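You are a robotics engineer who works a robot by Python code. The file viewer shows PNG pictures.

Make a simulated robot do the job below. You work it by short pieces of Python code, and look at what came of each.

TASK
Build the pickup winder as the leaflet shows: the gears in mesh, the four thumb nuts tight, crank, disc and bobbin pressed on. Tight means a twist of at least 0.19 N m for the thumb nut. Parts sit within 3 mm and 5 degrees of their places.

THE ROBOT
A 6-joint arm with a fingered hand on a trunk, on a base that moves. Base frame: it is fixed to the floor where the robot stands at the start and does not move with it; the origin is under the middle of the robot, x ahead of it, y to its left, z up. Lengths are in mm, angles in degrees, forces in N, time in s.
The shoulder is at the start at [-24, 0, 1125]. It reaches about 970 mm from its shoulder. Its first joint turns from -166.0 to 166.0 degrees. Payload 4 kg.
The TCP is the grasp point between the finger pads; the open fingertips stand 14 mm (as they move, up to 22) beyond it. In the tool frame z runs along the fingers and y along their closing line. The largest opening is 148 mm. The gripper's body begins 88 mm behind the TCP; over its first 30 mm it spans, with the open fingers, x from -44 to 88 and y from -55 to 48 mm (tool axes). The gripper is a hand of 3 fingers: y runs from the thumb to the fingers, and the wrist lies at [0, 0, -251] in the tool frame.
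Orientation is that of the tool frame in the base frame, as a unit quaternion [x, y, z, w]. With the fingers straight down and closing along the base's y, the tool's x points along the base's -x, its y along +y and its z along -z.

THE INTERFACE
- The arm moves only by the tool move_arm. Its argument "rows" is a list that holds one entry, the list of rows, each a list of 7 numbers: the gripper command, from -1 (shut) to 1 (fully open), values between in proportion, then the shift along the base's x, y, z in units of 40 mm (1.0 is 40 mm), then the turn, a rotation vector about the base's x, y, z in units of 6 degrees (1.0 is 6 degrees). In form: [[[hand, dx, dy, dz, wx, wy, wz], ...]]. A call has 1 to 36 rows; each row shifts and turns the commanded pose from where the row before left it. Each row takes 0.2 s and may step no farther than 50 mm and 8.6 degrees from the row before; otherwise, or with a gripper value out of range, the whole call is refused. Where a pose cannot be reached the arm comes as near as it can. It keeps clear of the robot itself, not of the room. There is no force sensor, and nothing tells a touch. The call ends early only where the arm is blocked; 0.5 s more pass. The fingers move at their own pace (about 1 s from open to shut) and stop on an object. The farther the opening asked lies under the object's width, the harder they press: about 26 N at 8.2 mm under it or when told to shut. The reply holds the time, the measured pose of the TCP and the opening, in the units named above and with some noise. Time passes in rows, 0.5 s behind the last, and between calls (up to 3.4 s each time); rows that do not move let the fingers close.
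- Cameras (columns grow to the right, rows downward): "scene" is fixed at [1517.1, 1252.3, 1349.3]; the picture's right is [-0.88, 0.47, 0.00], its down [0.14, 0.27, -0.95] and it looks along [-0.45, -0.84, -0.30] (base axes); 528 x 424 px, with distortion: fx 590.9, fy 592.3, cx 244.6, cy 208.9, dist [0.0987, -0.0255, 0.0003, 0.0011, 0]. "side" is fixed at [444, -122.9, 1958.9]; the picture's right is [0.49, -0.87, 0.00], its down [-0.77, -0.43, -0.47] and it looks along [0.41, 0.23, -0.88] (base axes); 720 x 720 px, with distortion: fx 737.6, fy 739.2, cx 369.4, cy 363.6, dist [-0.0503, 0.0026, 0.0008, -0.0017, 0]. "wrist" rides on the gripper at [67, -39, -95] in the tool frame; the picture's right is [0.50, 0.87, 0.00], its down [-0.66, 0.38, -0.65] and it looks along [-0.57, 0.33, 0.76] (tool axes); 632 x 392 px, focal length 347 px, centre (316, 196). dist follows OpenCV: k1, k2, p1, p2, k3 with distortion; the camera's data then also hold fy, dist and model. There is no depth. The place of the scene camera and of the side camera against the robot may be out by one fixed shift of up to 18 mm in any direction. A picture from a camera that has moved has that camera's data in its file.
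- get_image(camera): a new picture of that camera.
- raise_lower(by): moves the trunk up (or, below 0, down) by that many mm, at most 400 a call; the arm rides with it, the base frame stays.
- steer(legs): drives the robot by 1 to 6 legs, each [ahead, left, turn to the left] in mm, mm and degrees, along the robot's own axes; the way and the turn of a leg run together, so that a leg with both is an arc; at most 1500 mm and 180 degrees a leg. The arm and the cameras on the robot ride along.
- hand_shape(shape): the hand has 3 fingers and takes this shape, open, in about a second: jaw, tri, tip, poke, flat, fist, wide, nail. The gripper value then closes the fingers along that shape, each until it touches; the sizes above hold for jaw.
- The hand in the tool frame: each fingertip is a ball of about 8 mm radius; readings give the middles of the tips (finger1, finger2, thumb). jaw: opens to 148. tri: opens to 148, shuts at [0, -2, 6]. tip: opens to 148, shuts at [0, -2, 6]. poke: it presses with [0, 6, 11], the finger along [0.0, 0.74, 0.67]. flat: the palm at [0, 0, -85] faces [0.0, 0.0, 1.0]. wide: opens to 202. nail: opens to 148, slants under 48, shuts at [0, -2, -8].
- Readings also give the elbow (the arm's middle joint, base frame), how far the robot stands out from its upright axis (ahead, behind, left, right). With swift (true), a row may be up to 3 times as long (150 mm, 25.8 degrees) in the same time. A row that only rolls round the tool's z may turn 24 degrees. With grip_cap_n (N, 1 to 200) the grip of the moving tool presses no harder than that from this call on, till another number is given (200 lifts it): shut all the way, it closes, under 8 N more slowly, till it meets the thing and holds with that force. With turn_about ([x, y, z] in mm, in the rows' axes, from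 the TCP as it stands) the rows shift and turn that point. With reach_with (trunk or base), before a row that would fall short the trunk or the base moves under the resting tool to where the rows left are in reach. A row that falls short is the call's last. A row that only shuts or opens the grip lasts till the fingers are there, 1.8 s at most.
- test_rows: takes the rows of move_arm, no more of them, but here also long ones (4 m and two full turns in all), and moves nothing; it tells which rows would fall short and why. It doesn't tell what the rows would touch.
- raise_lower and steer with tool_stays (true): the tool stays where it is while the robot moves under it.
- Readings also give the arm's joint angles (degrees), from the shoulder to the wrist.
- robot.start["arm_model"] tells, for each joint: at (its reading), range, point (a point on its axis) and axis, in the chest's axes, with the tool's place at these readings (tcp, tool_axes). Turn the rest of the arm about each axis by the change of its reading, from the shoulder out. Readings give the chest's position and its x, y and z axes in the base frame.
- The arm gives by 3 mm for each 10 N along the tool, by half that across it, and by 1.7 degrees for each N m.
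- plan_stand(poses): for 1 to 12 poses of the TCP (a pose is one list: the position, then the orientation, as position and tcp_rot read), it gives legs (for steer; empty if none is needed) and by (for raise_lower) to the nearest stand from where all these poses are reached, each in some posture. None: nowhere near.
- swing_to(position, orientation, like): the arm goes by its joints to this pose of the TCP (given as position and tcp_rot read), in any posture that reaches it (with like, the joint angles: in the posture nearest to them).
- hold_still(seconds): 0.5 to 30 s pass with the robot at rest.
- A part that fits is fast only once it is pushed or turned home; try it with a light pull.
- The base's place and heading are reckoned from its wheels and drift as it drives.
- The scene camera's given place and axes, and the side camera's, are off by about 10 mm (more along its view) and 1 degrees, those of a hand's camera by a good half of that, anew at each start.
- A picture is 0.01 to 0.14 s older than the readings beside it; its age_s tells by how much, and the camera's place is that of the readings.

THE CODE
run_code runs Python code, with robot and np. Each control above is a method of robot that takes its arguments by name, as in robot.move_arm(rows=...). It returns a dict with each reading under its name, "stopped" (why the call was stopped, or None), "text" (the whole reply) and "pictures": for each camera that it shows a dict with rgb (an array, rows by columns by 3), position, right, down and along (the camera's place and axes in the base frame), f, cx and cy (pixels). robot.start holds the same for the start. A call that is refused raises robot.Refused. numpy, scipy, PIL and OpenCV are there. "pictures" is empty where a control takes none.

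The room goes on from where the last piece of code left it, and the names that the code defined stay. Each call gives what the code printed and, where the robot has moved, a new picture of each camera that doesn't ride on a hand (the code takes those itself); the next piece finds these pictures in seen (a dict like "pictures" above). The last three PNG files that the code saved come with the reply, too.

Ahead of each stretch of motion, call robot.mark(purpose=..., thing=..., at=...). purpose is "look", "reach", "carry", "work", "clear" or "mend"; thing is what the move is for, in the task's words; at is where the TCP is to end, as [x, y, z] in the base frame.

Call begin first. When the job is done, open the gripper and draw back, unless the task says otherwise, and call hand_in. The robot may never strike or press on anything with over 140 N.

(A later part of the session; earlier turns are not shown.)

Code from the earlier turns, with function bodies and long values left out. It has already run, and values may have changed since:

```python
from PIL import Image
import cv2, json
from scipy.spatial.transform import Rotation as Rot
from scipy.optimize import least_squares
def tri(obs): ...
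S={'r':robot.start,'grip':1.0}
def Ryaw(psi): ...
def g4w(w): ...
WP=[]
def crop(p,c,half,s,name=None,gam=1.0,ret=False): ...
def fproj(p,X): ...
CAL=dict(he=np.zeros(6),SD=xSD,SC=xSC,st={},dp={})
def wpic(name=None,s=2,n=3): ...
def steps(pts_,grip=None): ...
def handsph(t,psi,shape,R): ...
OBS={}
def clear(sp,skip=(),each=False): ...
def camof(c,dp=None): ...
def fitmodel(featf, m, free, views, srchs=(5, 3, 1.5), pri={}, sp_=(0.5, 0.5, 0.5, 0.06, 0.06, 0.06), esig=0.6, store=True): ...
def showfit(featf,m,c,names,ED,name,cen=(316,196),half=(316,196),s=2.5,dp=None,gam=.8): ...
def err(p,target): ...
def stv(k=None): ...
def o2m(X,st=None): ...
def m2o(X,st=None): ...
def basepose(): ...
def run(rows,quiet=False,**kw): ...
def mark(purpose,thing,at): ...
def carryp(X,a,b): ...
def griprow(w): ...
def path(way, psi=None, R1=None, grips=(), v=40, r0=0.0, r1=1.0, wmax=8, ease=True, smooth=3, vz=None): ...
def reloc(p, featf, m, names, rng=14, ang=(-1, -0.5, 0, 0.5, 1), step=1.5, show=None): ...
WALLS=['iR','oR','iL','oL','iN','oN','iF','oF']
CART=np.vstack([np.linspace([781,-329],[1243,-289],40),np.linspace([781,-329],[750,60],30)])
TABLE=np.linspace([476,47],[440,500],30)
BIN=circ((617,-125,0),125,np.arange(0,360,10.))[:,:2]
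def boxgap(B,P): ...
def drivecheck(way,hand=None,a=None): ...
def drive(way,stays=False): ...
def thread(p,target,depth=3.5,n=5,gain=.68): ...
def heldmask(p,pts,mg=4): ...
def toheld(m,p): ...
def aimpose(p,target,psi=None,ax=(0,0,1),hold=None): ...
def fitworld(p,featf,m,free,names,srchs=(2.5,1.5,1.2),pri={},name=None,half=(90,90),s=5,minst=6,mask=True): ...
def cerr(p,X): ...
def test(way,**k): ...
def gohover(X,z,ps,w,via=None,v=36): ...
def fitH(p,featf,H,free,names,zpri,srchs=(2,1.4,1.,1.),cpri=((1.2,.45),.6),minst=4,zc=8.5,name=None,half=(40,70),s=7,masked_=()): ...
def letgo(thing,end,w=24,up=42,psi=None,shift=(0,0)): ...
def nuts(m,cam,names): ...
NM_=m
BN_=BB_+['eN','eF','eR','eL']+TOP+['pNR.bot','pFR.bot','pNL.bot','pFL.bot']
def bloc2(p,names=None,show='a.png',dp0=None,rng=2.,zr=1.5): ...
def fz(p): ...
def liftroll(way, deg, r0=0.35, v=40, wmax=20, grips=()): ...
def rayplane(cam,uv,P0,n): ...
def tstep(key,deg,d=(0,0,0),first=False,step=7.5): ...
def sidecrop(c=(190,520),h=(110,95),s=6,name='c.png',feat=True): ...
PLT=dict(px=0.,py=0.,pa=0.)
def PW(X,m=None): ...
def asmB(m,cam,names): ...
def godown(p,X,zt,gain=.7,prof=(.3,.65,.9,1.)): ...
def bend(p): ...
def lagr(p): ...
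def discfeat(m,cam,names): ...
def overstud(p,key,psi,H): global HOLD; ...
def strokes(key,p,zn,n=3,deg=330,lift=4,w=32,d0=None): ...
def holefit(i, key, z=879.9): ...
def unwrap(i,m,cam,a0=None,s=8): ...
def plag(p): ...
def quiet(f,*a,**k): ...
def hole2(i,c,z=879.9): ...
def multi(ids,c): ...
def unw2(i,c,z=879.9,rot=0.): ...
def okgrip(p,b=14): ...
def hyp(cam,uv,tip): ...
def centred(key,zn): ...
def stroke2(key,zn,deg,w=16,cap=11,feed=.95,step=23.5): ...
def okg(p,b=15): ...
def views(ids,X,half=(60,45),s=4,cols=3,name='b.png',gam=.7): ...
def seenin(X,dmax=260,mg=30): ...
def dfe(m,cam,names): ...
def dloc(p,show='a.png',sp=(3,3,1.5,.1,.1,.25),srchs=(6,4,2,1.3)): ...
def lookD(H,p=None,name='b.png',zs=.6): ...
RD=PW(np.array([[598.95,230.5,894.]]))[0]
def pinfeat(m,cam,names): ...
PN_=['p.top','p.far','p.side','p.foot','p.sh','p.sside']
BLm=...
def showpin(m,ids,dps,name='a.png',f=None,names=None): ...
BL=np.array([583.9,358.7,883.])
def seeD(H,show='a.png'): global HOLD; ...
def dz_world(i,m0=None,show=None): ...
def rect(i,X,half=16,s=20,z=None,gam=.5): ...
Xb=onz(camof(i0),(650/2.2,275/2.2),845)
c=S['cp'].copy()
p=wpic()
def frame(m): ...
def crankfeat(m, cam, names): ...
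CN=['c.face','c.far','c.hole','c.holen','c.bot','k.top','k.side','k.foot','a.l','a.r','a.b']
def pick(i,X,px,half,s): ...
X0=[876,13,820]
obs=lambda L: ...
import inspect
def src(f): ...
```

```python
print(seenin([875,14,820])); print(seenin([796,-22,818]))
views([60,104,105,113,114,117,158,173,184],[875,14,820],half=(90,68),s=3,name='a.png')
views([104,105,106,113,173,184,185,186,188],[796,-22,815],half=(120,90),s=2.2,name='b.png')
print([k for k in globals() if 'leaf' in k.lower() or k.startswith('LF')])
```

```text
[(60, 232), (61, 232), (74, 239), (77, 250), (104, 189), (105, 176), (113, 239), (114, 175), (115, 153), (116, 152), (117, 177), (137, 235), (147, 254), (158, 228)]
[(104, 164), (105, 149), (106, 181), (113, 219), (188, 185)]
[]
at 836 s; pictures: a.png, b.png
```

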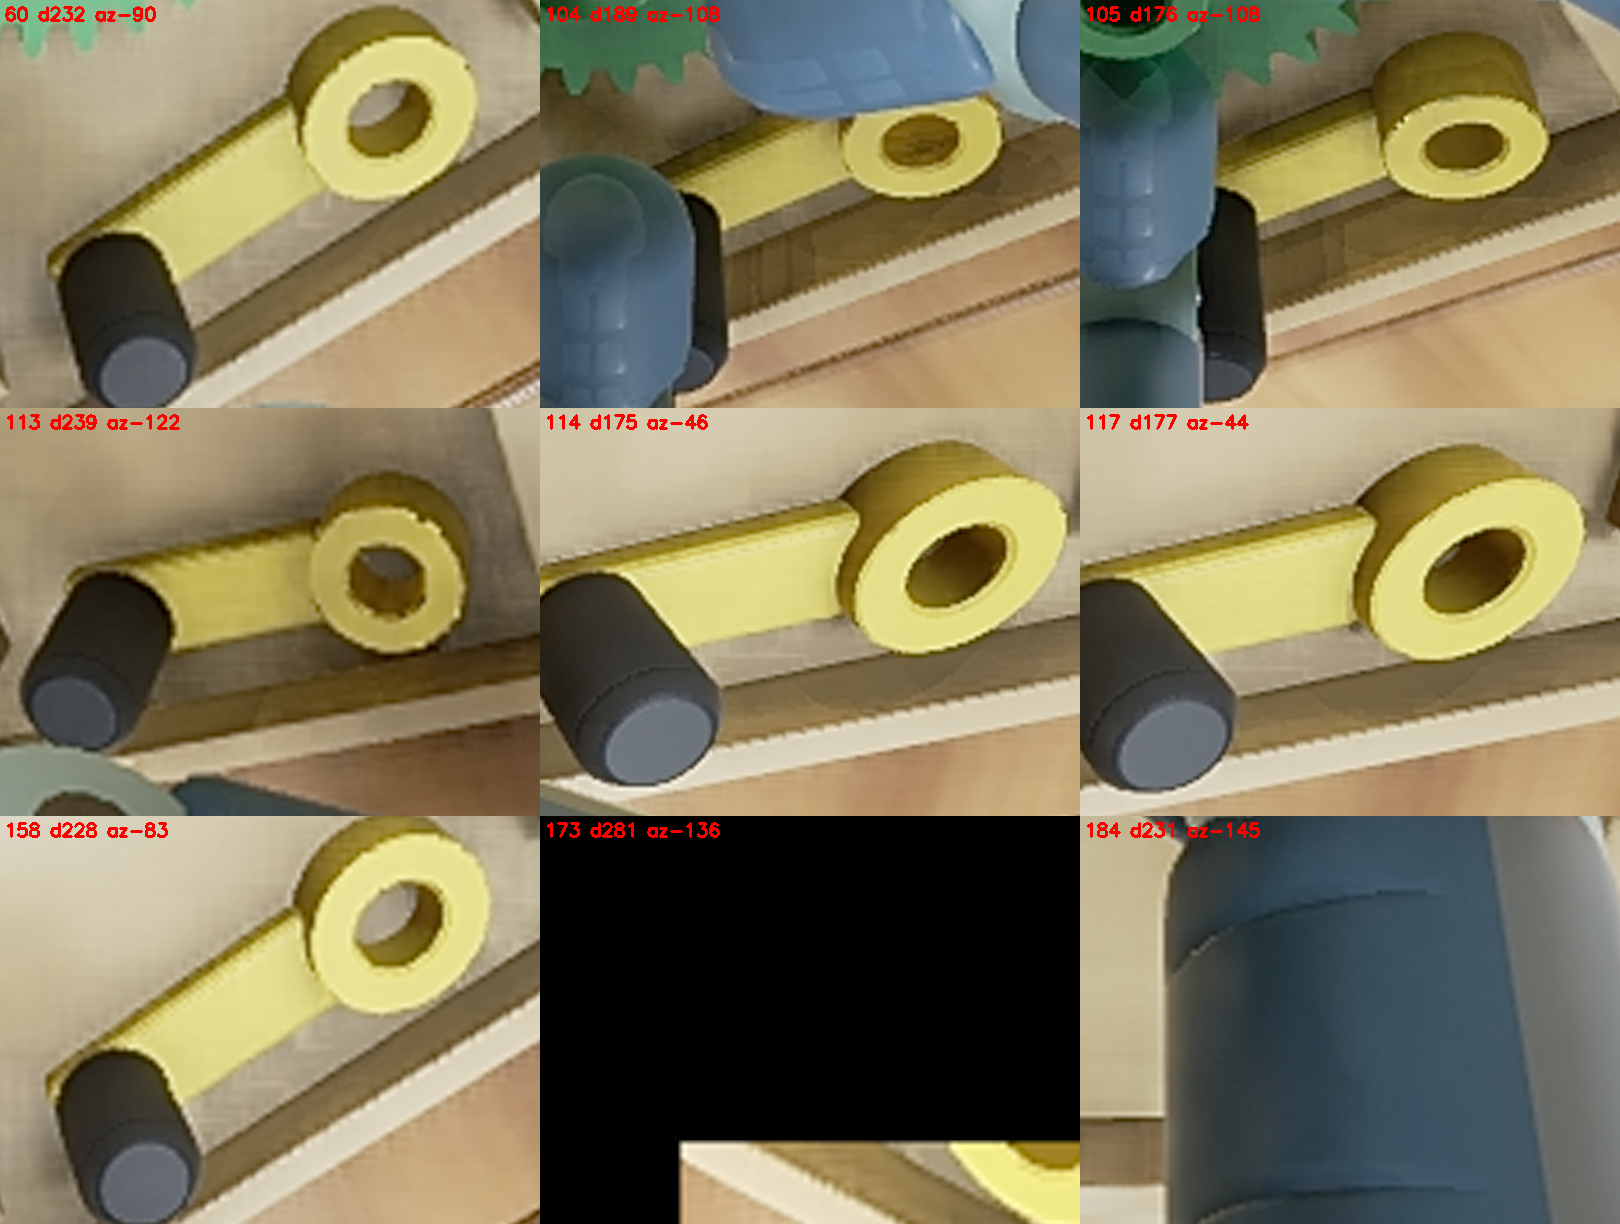

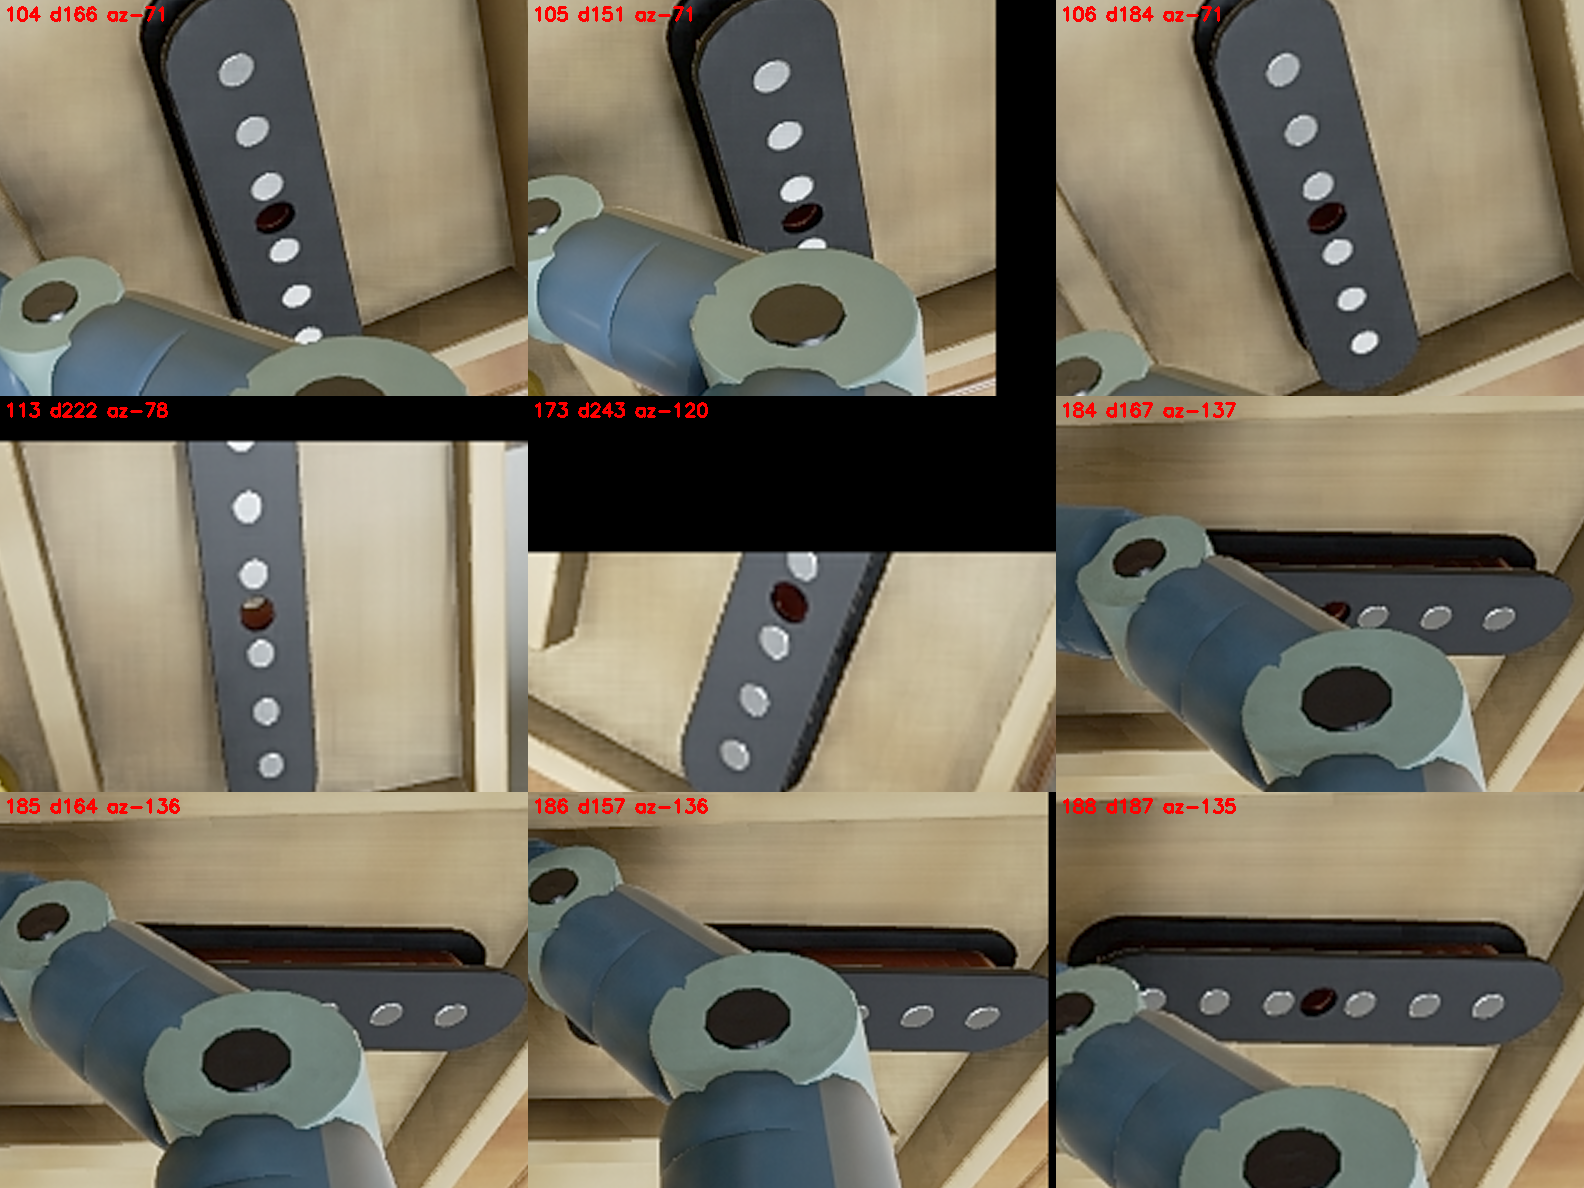

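```python
CR=dict(x=857.8,y=11.9,z=817.7,th=6,tx=0.,ty=0.,r=10.3,ch=.5,ri=5.,ci=.5,H=12.,L=41.,rk=7.5,ck=1.5,hk=19.,za=-6.,w=6.,ca=.7)
ids=[60,113,114,115,117,158,105]
vw={i:CN+WALLS for i in ids}
CR,ED,dps=fitmodel(crankfeat,CR,['x','y','z','th','L','hk','za'],vw,srchs=(4,3,2),store=False,sp_=(.4,.4,.4,.05,.05,.05))
CR,ED,dps=fitmodel(crankfeat,CR,['x','y','z','th','L','hk','za','r','ri','H','rk','ck','w'],vw,srchs=(2,1.5,1.2),store=False,sp_=(.4,.4,.4,.05,.05,.05),pri=dict(r=1,ri=1,H=2,rk=1,ck=1,w=1))
print({k:round(float(v),2) for k,v in CR.items()})
def showm(featf,m,ids,names,X,dps=None,half=45,name='a.png',cols=3,sz=520,gam=.7):
    ims=[]
    for i in ids:
        cam=camof(i,None if dps is None else dps[i]); k=150/np.linalg.norm(np.array(X)-cam['position']); im,M=crop(WP[i],fproj(cam,np.array(X,float)),(2.3*half*k,2.3*half*k*.75),sz/(4.6*half*k),gam=gam,ret=True); im=im.copy()
        for P,_ in featf(m,cam,names).values():
            for a in fproj(cam,P)@M[:,:2].T+M[:,2]:
                if np.abs(a).max()<1e4: cv2.circle(im,(int(round(a[0])),int(round(a[1]))),2,(255,0,0),-1)
        im=cv2.resize(im,(sz,int(sz*.75))); cv2.putText(im,str(i),(4,20),0,.6,(255,0,0),2); ims.append(im)
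    while len(ims)%cols: ims.append(np.zeros_like(ims[0]))
    Image.fromarray(np.vstack([np.hstack(ims[k:k+cols]) for k in range(0,len(ims),cols)])).save(name)
showm(crankfeat,CR,ids,CN,[878,14,822],dps)
```

```text
60 n 217 med 0.20 dp [ 0.73  0.57 -0.33  0.03 -0.02  0.  ]
113 n 168 med 0.31 dp [-0.29  0.06 -0.7  -0.02  0.03 -0.  ]
114 n 91 med 0.48 dp [-0.68 -0.21 -0.36 -0.02  0.01  0.02]
115 n 64 med 0.34 dp [-0.55 -0.47 -0.11 -0.02  0.02  0.01]
117 n 111 med 0.44 dp [-1.09  0.   -0.38 -0.01  0.03  0.03]
158 n 216 med 0.17 dp [ 1.17  0.47 -0.24  0.03 -0.05 -0.01]
105 n 128 med 0.32 dp [ 0.35  0.5   0.54  0.03 -0.05  0.01]
60 n 218 med 0.18 dp [ 0.83  0.57 -0.34  0.03 -0.01  0.  ]
113 n 171 med 0.20 dp [-0.44  0.23 -1.01 -0.02  0.03  0.02]
114 n 110 med 0.25 dp [-0.47 -0.35 -0.3  -0.02  0.01  0.02]
115 n 57 med 0.15 dp [-0.33 -0.62 -0.06 -0.02  0.01  0.02]
117 n 84 med 0.23 dp [-0.45 -0.18 -0.11 -0.02  0.01  0.01]
158 n 221 med 0.15 dp [ 1.32  0.53 -0.32  0.03 -0.04 -0.02]
105 n 134 med 0.21 dp [ 0.21  0.6   0.39  0.03 -0.05  0.03]
{'x': 858.29, 'y': 13.01, 'z': 816.79, 'th': 4.92, 'tx': 0.0, 'ty': 0.0, 'r': 11.41, 'ch': 0.5, 'ri': 5.22, 'ci': 0.5, 'H': 11.16, 'L': 40.9, 'rk': 7.58, 'ck': 1.85, 'hk': 21.23, 'za': -5.2, 'w': 6.69, 'ca': 0.7}
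at 836 s; pictures: a.png
```

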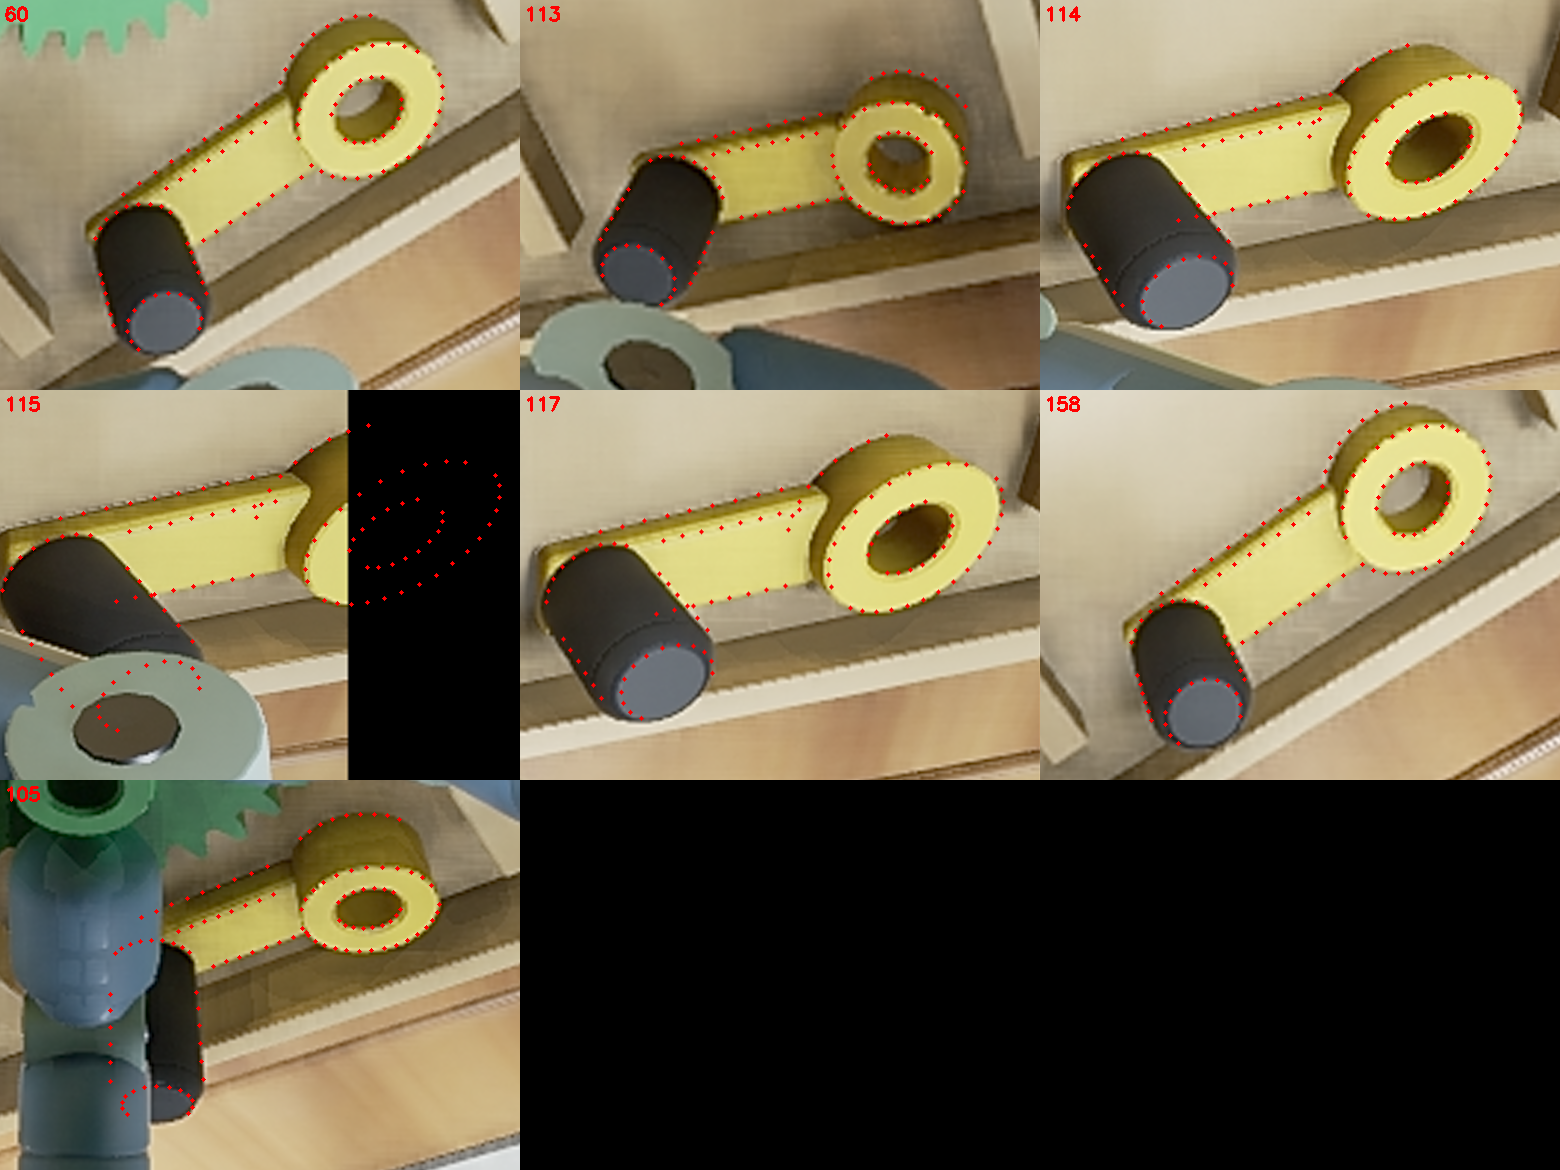

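```python
_cf=crankfeat
def crankfeat(m,cam,names):
    F=_cf(m,cam,[n for n in names if n!='a.b'])
    if 'a.b' in names:
        c,R=frame(m); L=R.T@(cam['position']-c); s=np.sign(L[1]); u=np.linspace(m['r']+2,m['L']-2,9); P=np.c_[u,np.full(9,s*m['w']),np.full(9,m['zb']+.3)]; F['a.b']=(c+P@R.T,c+(P+[.5,0,0])@R.T)
    return F
CR2=dict(CR,zb=-9.,za=-3.5,tx=-.05,hk=23.,z=817.3)
ids=[60,113,114,117,158,105]; vw={i:CN+WALLS for i in ids}
CR2,ED,dps=fitmodel(crankfeat,CR2,['x','y','z','th','L','hk','za','zb','tx','ty'],vw,srchs=(3,2.5,2),store=False,sp_=(.4,.4,.4,.05,.05,.05),pri=dict(tx=.1,ty=.05))
CR2,ED,dps=fitmodel(crankfeat,CR2,['x','y','z','th','L','hk','za','zb','tx','ty','r','ri','H','rk','ck','w'],vw,srchs=(2,1.5,1.2),store=False,sp_=(.4,.4,.4,.05,.05,.05),pri=dict(r=1,ri=1,H=2,rk=1,ck=1,w=1,tx=.1,ty=.05))
print({k:round(float(v),3) for k,v in CR2.items()})
showm(crankfeat,CR2,ids,CN,[878,14,822],dps,half=36,cols=2,sz=760)
```

```text
60 n 219 med 0.17 dp [ 0.83  0.55 -0.32  0.04 -0.01  0.  ]
113 n 181 med 0.24 dp [-0.44  0.22 -1.   -0.01  0.03  0.02]
114 n 123 med 0.28 dp [-0.48 -0.34 -0.27 -0.02  0.01  0.02]
117 n 130 med 0.28 dp [-0.88 -0.21 -0.14 -0.01  0.02  0.03]
158 n 224 med 0.14 dp [ 1.33  0.49 -0.3   0.03 -0.04 -0.01]
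105 n 139 med 0.25 dp [ 0.17  0.48  0.48  0.03 -0.05  0.03]
60 n 215 med 0.16 dp [ 0.79  0.54 -0.31  0.04 -0.01  0.  ]
113 n 171 med 0.21 dp [-0.44  0.24 -1.03 -0.01  0.03  0.02]
114 n 114 med 0.21 dp [-0.62 -0.32 -0.33 -0.02 -0.    0.03]
117 n 92 med 0.21 dp [-0.49 -0.2  -0.1  -0.01  0.02  0.02]
158 n 219 med 0.14 dp [ 1.26  0.47 -0.26  0.03 -0.04 -0.01]
105 n 139 med 0.18 dp [ 0.16  0.46  0.49  0.03 -0.05  0.02]
{'x': 858.158, 'y': 12.896, 'z': 816.894, 'th': 5.083, 'tx': 0.011, 'ty': 0.025, 'r': 11.304, 'ch': 0.5, 'ri': 5.189, 'ci': 0.5, 'H': 11.339, 'L': 41.024, 'rk': 7.536, 'ck': 2.017, 'hk': 21.134, 'za': -6.1, 'w': 6.848, 'ca': 0.7, 'zb': -11.552}
at 836 s; pictures: a.png
```

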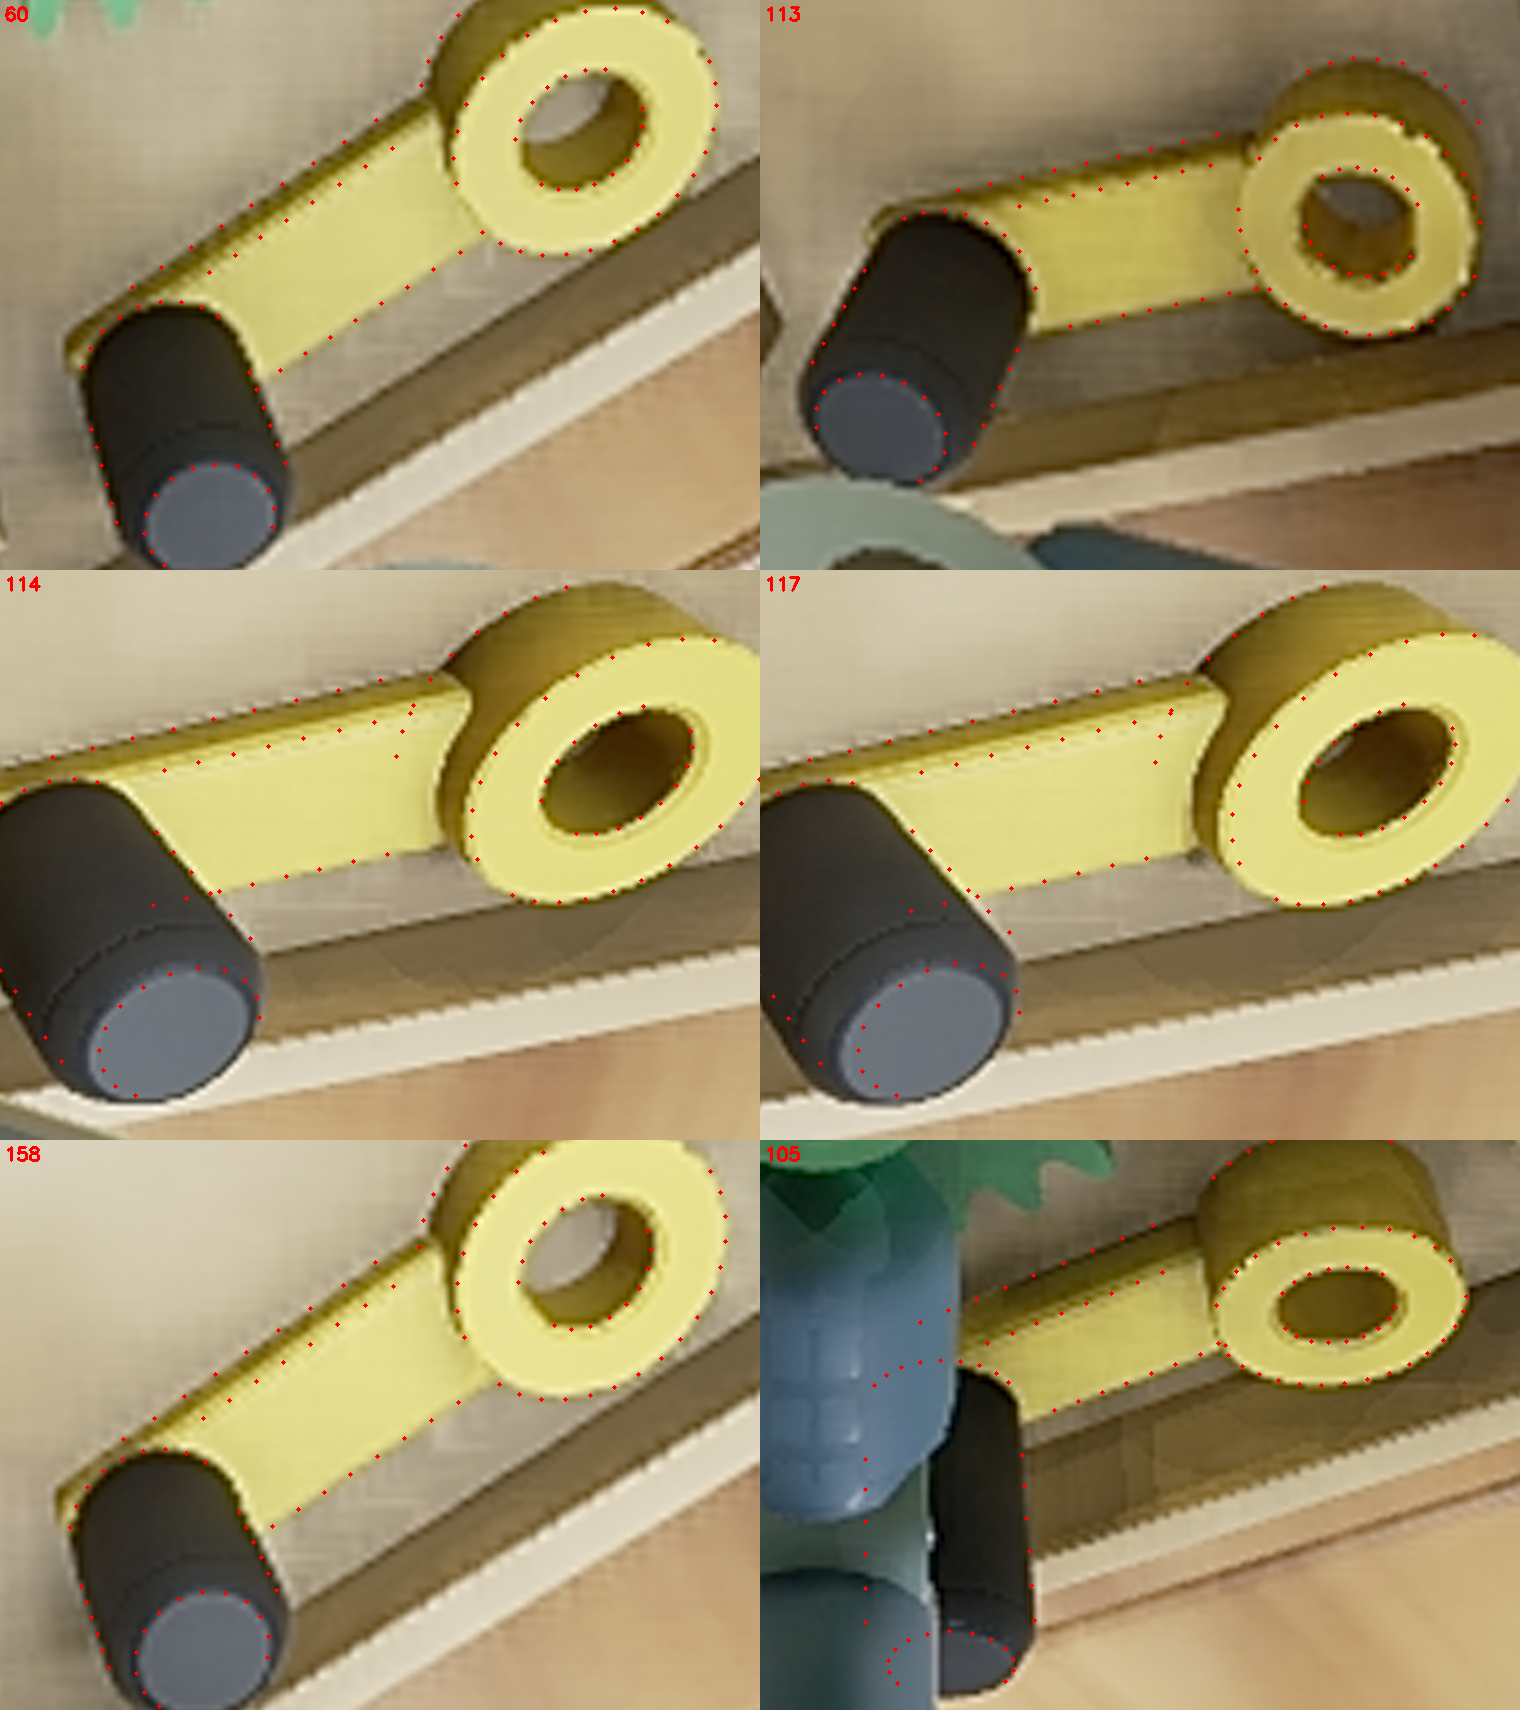

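```python
def unp(i,xy,X=[878,14,822],half=36,sz=760,dps=dps):
    cam=camof(i,dps[i]); k=150/np.linalg.norm(np.array(X)-cam['position']); im,M=crop(WP[i],fproj(cam,np.array(X,float)),(2.3*half*k,2.3*half*k*.75),sz/(4.6*half*k),ret=True)
    xy=np.array(xy)*[im.shape[1]/sz,im.shape[0]/(sz*.75)]; return np.linalg.solve(M[:,:2],xy-M[:,2])
def tri2(d,X0,dp=None):
    U={i:unp(i,v) for i,v in d.items()}
    f=lambda X:np.concatenate([fproj(camof(i,None if dp is None else dp[i]),X)-U[i] for i in U]); s=least_squares(f,np.array(X0,float)); print(s.x.round(2),s.fun.round(1)); return s.x
for dp in (None,dps):
    tri2({60:(211,520),113:(118,430),114:(170,465),117:(162,465),158:(203,512)},[899,16,838],dp)
    tri2({60:(583,131),113:(598,225),114:(625,200),117:(622,202),158:(586,122),105:(580,165)},[858,12,817],dp)
    tri2({114:(470,140),117:(466,142),158:(437,118),60:(435,122),105:(437,115)},[868,7,812],dp)
```

```text
[898.92  17.34 836.51] [-0.4  0.3  2.   0.2 -3.2  0.3  3.9 -1.2 -1.8  1.9]
[857.82  13.14 816.01] [-0.3  0.3  1.4 -0.2 -3.   0.9  4.  -1.  -1.6  1.9 -0.2 -0.9]
[867.71   8.65 810.23] [-3.3  0.1  3.4 -1.8 -1.4  2.1  0.2  0.6  1.7 -0.1]
[899.06  16.73 837.47] [-0.5  0.2  0.8  0.2 -0.5 -0.1  0.8 -0.4 -0.4  0.7]
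[858.05  12.67 816.71] [-0.2 -0.   0.6 -0.3 -0.5  0.3  0.5 -0.3  0.3  0.2 -0.4  0.2]
[868.01   8.09 811.11] [-0.8 -0.6  0.  -1.1  0.1  0.4  0.1  0.4  1.3  1.1]
at 836 s; pictures: none, as the robot has not moved
```

```python
CR=dict(CR2,x=858.1,y=12.75,z=816.8,th=5.4,tx=0.,ty=0.,L=41.1,hk=20.8,za=-5.8,zb=-11.,H=11.)
KN=np.array([899.05,16.65,837.6])
c0=S['cp'].copy()
test([c0+[0,0,45],[618,135,940],[760,20,930],[899,16.6,870],[899,16.6,835]],psi=-25)
print('----')
def pose(X,ps,R=None):
    R=Ryaw(ps) if R is None else R; return [*m2o(X).tolist(),*(Rot.from_euler('z',-stv()[2],degrees=True)*R).as_quat().tolist()]
print(robot.plan_stand(poses=[pose([899,16.6,835],-25),pose([899,16.6,880],-25),pose([581.6,273.3,915],58),pose([796,-22,822],0),pose([583.9,358.7,905],0)]))
print(basepose(),stv()); print(BLm,RD,BL); print(seenin([580.5,232.3,890],dmax=230))
```

```text
would fall short: row 2 (row 2: the arm is stretched; short by 21.0 mm and 1.0 degrees; no clear posture reaches the last pose from here; it does with the base 100.0 mm ahead and 0.0 to the left; it does with the tool turned by [26.0, -14.0, 0.0] degrees about the base axes; with reach_with the robot looks for a place from which the rows are in reach)
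fingertips at the last pose, as now bent (base frame): [[908.0, 16.0, 831.0], [970.0, -19.0, 830.0], [910.0, -55.0, 829.0]]
----
{'stopped': None, 'text': 'legs: [[525.0, 225.0, 0.0]]\nby: -100.0', 'legs': [[525.0, 225.0, 0.0]], 'by': -100.0, 'pictures': {}}
[ 217.95 -214.37   56.19] [-29.76  28.73   3.39]
{'x': np.float64(583.9260317350377), 'y': np.float64(358.6944134662005), 'z': np.float64(882.8562251468732), 'rp': np.float64(4.402051277215164), 'ch': np.float64(1.1515529070323487), 'L': np.float64(8.471489552486114), 'rs': np.float64(7.441926817663), 'cs': np.float64(1.21627431535844)} [580.54 232.3  894.  ] [583.9 358.7 883. ]
[(37, 130), (55, 150), (56, 88), (57, 79), (59, 141), (69, 155), (90, 109), (91, 157), (96, 164), (97, 127), (98, 111), (99, 103), (103, 142), (112, 156), (146, 197), (151, 206), (167, 178), (177, 103), (178, 99), (179, 97), (180, 89), (181, 88), (183, 174), (193, 157), (194, 114), (196, 113), (197, 112), (198, 112), (200, 154), (201, 146), (208, 103), (209, 101), (210, 96), (211, 97), (212, 96), (213, 97), (214, 96), (215, 95), (216, 96), (217, 98), (218, 98), (219, 110), (230, 177), (231, 176), (232, 176), (233, 176), (234, 99), (236, 101), (237, 117), (240, 175), (241, 175), (245, 111), (246, 96), (247, 99), (248, 106), (249, 110), (250, 121)]
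at 836 s; pictures: scene, side
```

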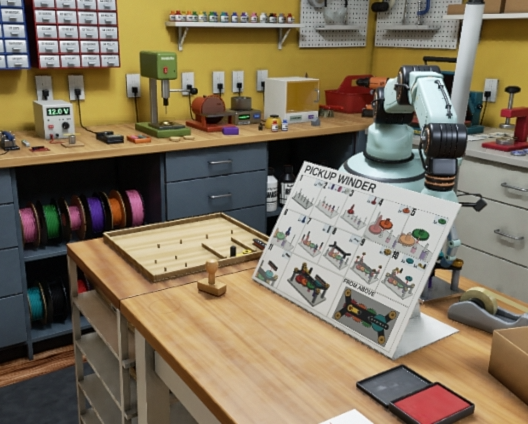

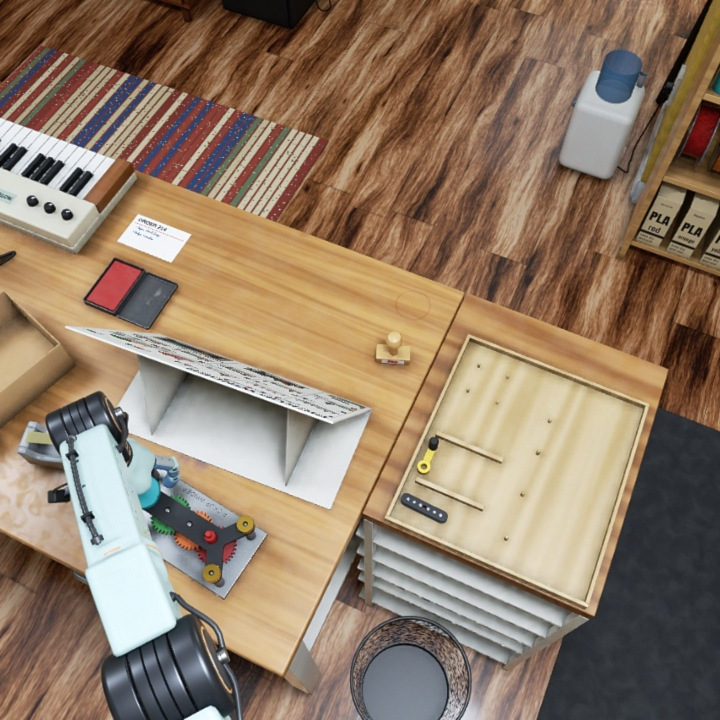

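```python
seenst={}
for p_ in WP:
    st=CAL['st'].get(p_['stand'],np.zeros(3)); b=p_['r']['robot x, y, heading']
    sv=S['stand']; S['stand']=p_['stand']
    try: q=np.r_[o2m([b[0],b[1],0])[:2],b[2]+st[2]]
    finally: S['stand']=sv
    seenst[p_['stand']]=q
for k,q in seenst.items(): print(k,q.round(0),'bin %.0f table %.0f'%(np.hypot(q[0]-617,q[1]+125),np.hypot(q[0]-476,q[1]-47)),'box',[round(boxgap([q],P)) for P in(BIN,CART,TABLE)])
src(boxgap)
for b in [(228,-145,56.2),(232,-160,56.2),(235,-170,56.2),(240,-185,56.2),(228,-150,65),(232,-165,70)]:
    print(b,'knob %.0f'%np.hypot(899-b[0],16.6-b[1]),end=' '); drivecheck([b],hand=[889,-50,900])
```

```text
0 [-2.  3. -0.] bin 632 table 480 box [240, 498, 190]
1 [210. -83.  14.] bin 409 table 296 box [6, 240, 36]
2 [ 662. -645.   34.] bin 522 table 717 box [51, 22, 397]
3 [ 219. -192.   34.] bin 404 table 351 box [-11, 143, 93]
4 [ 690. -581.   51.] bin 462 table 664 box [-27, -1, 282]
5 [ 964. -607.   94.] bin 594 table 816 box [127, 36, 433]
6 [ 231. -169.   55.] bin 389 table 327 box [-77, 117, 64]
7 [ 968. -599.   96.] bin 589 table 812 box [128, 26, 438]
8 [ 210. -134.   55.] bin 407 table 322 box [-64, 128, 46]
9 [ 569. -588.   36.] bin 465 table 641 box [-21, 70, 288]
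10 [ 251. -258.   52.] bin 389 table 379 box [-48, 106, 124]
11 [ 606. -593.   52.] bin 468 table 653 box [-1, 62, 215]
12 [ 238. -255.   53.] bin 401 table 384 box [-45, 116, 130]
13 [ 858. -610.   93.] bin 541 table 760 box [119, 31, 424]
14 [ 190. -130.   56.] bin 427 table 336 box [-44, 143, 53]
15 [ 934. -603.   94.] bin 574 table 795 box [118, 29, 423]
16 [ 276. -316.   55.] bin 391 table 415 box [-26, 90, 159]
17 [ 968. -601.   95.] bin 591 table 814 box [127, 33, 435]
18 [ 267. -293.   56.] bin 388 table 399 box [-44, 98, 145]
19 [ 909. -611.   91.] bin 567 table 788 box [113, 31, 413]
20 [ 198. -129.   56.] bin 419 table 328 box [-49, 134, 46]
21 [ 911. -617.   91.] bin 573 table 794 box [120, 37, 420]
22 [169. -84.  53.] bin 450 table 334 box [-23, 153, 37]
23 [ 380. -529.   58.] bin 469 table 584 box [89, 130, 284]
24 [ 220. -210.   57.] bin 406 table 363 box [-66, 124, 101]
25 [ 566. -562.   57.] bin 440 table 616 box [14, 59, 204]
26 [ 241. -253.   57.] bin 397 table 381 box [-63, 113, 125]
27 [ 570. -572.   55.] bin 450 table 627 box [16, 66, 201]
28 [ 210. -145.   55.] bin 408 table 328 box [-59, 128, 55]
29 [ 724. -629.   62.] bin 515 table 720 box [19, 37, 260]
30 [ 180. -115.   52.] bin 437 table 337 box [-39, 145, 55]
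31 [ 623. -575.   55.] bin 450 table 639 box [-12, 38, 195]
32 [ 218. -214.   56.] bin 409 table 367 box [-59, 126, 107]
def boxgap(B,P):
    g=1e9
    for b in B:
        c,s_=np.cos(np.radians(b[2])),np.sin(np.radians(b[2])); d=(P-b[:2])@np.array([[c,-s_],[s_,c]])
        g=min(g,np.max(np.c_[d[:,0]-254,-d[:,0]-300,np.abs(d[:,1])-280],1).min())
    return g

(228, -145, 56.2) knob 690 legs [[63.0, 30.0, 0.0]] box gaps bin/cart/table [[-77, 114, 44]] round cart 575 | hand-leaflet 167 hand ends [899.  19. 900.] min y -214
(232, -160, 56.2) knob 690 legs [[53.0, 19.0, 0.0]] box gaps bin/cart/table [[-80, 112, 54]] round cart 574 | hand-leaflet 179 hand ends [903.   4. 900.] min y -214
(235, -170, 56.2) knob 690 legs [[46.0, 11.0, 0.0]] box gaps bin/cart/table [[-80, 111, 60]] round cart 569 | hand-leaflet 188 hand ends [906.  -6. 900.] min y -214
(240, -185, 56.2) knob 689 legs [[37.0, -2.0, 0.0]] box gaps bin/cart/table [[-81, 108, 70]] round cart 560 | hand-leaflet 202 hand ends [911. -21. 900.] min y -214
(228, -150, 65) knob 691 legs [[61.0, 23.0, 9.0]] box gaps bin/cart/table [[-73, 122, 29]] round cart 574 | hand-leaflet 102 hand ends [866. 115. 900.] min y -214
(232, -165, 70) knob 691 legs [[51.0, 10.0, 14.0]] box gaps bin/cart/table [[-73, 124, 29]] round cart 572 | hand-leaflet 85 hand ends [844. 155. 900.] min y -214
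at 836 s; pictures: none, as the robot has not moved
```

```python
print(PLT); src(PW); print(PN_,BN_)
RD0=least_squares(lambda x:PW(np.r_[x,894.])[:2]-RD[:2],RD[:2]).x; print(RD0)
RDm=dict(x=RD0[0],y=RD0[1],z=894.,rp=4.85,ch=1.1,L=11.,rs=7.5,cs=1.2)
ids=[208,210,216,219,234,236,237,246,248,250,245,249]
showpin(RDm,ids,{i:None for i in ids})
```

```text
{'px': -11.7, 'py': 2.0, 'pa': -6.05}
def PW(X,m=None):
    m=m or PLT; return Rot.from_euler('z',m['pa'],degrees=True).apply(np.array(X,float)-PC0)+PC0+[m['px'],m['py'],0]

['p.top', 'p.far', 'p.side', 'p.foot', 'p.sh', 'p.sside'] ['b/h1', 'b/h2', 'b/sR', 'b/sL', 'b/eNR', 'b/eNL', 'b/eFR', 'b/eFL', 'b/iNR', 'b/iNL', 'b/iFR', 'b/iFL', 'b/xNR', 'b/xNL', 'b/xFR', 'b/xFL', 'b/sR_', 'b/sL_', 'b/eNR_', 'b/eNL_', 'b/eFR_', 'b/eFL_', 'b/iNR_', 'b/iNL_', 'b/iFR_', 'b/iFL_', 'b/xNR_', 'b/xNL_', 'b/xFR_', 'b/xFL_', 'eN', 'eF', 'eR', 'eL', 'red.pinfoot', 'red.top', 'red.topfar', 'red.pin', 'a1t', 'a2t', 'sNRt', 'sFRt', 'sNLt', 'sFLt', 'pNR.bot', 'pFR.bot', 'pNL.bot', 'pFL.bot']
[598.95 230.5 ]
at 836 s; pictures: a.png
```

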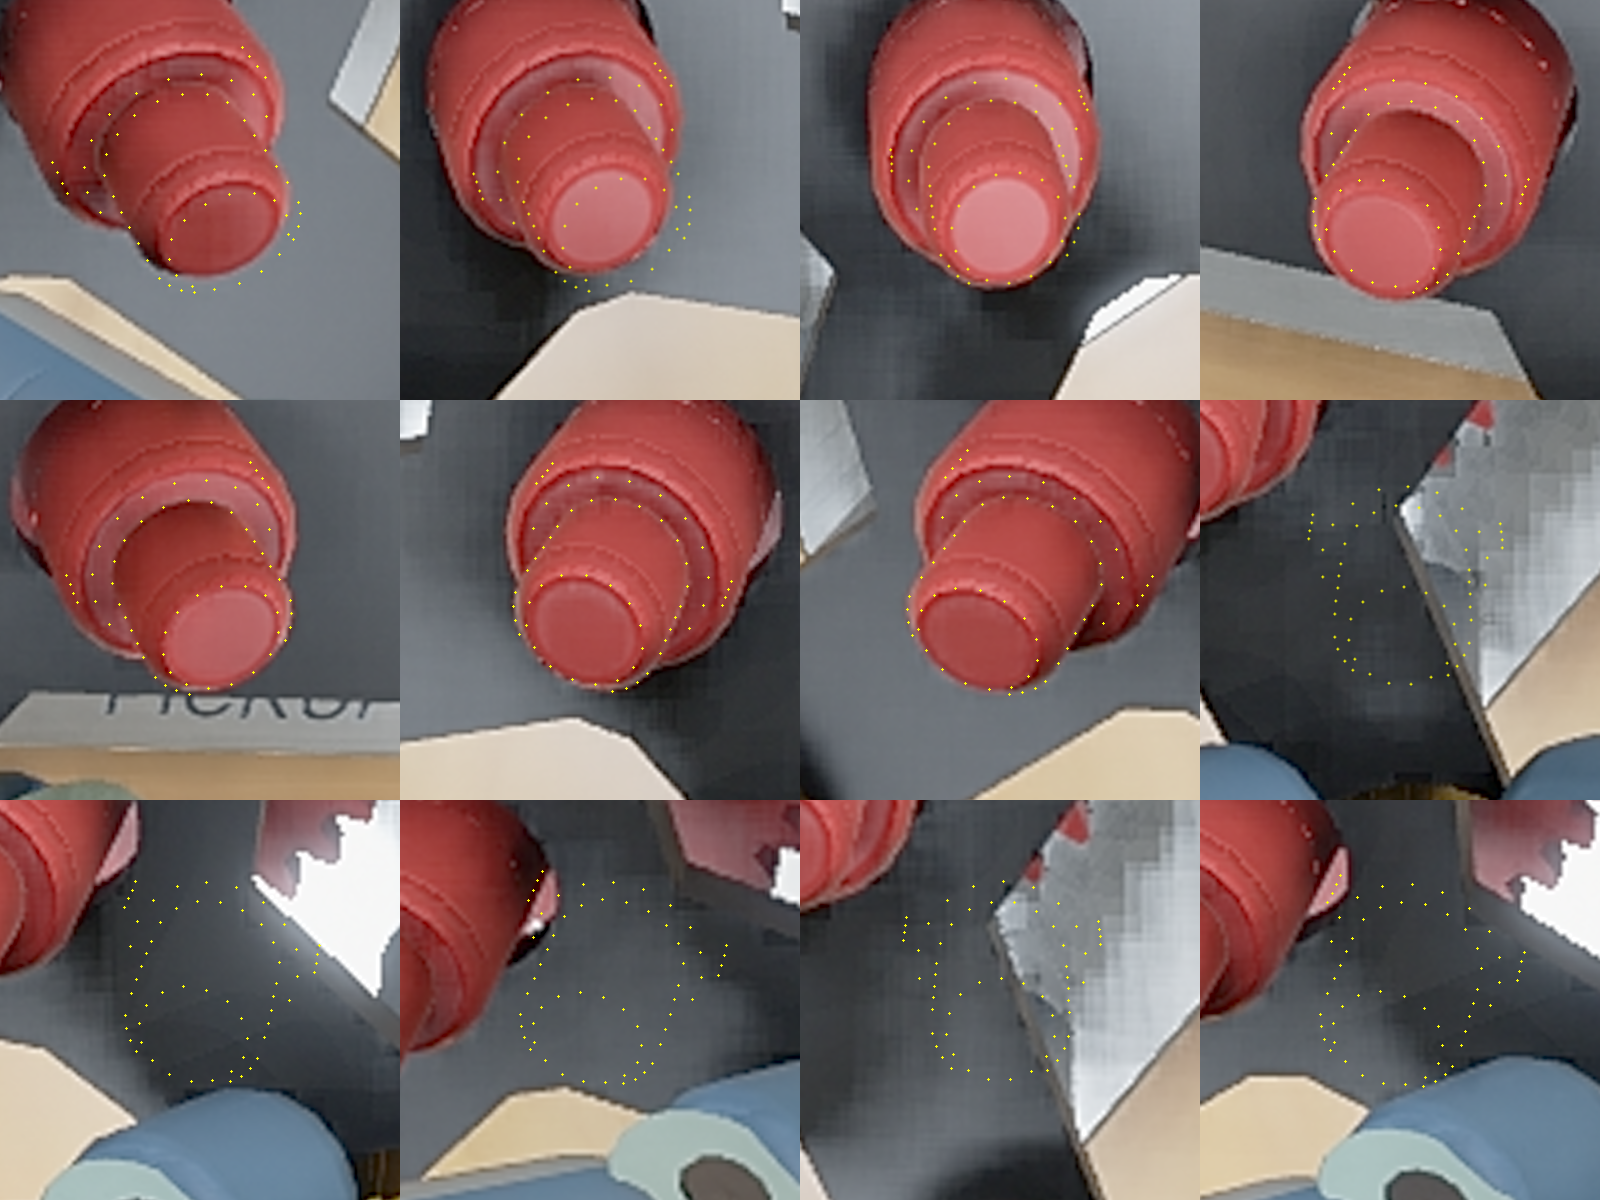

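```python
sv=dict(PLT); PLT.update(px=0.,py=0.,pa=0.)
try:
    ids=[208,210,216,219,234,236,237,218]; BNn=[n for n in BN_ if not n.startswith('red.')]
    RDm=dict(x=RD0[0],y=RD0[1],z=894.,rp=4.85,ch=1.8,L=11.,rs=8.3,cs=1.2)
    RDm,ED,dps2=fitmodel(pinfeat,RDm,['x','y','z','rp','ch','L','rs','cs'],{i:PN_+BNn for i in ids},srchs=(4,2.5,1.5,1.2),store=False,sp_=(1.5,1.5,1,.1,.1,.2),pri=dict(rp=.5,ch=.7,rs=1,cs=.7,L=1.5))
    print({k:round(float(v),2) for k,v in RDm.items()}); showpin(RDm,ids,dps2)
finally: PLT.update(sv)
print(PW([RDm['x'],RDm['y'],RDm['z']]))
```

```text
208 n 180 med 0.21 dp [-0.11  2.21  0.02  0.02  0.08  0.07]
210 n 183 med 0.22 dp [ 0.98  1.7  -0.06  0.09  0.09  0.03]
216 n 139 med 0.20 dp [ 1.28  1.68  0.05 -0.    0.06  0.14]
219 n 175 med 0.31 dp [ 2.8   1.43  0.02 -0.19  0.03  0.54]
234 n 229 med 0.27 dp [-1.38  0.55 -0.85 -0.12 -0.07  0.11]
236 n 185 med 0.19 dp [-0.17  0.86  0.71  0.   -0.1   0.06]
237 n 177 med 0.23 dp [ 0.4   0.79 -0.04  0.05 -0.01  0.02]
218 n 117 med 0.16 dp [ 1.49  1.25  0.22 -0.04 -0.02  0.16]
{'x': 598.85, 'y': 230.53, 'z': 893.98, 'rp': 4.91, 'ch': 1.17, 'L': 10.91, 'rs': 8.47, 'cs': 1.29}
[580.44 232.34 893.98]
at 836 s; pictures: a.png
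```

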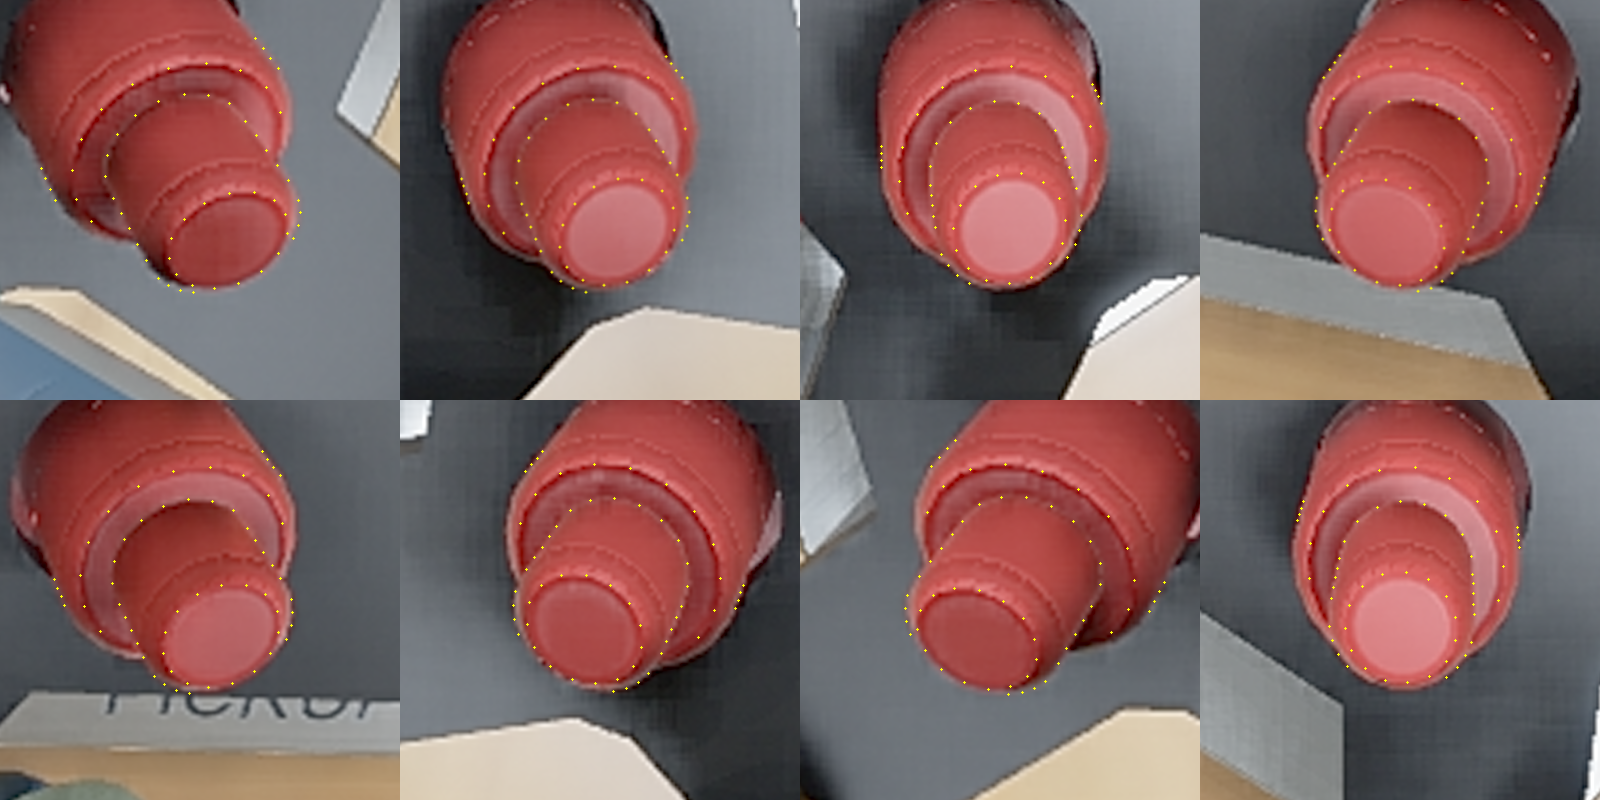

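```python
RDm.update(x=580.44,y=232.34); RD=np.array([580.44,232.34,894.])
c=S['cp'].copy(); mark('clear','disc',c+[0,0,50])
run(path([c+[0,0,50]],v=22)); q=wpic('a.png')
mark('reach','crank',[899,16.6,835])
drive([(227.5,-146.5,56.2)],stays=True); p=wpic()
reloc(p,asmB,{},BN_,rng=12,step=1.5,show='b.png')
```

```text
t 836.8 pos [635.1, 338.1, 943.0] yaw/tilt [-65.5   -0.09  -0.35] w 66.3 j [-1.0, 58.5, 0.0, 38.4, -0.5, 75.3, 29.5] base [234.3, -210.0, 52.8]  
pic 341 tcp [585.34 356.81 942.36] cmd [583.18 358.09 940.3 ]
legs [[62.0, 30.0, 0.0]] box gaps bin/cart/table [[-77, 114, 45]] round cart 575 | hand-leaflet 126 hand ends [593. 426. 940.] min y -214
t 838.6 pos [633.4, 338.7, 941.5] yaw/tilt [-65.41  -0.09  -0.35] w 66.3 j [1.6, 44.6, 0.0, 66.6, -0.1, 61.1, 26.8] base [244.6, -142.5, 53.1]  
base [ 224.24 -146.38   56.49] cp [583.89 356.98 941.5 ] psi cmd [-62.02  -0.57  -0.09]
pic 342 tcp [583.31 357.05 940.99] cmd [583.89 356.98 941.5 ]
342 n 285 med 0.32 dp [-0.6  -0.13  0.88  0.11  0.04  0.13]
342 n 274 med 0.29 dp [ 0.02 -0.    0.9   0.11  0.04  0.01]
st [-29.53  29.13   3.52] base [ 224.86 -147.18   56.62] tcp [582.76 357.23 941.75] cmd [583.4  356.97 941.5 ]
at 839 s; pictures: scene, side, a.png, b.png
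```

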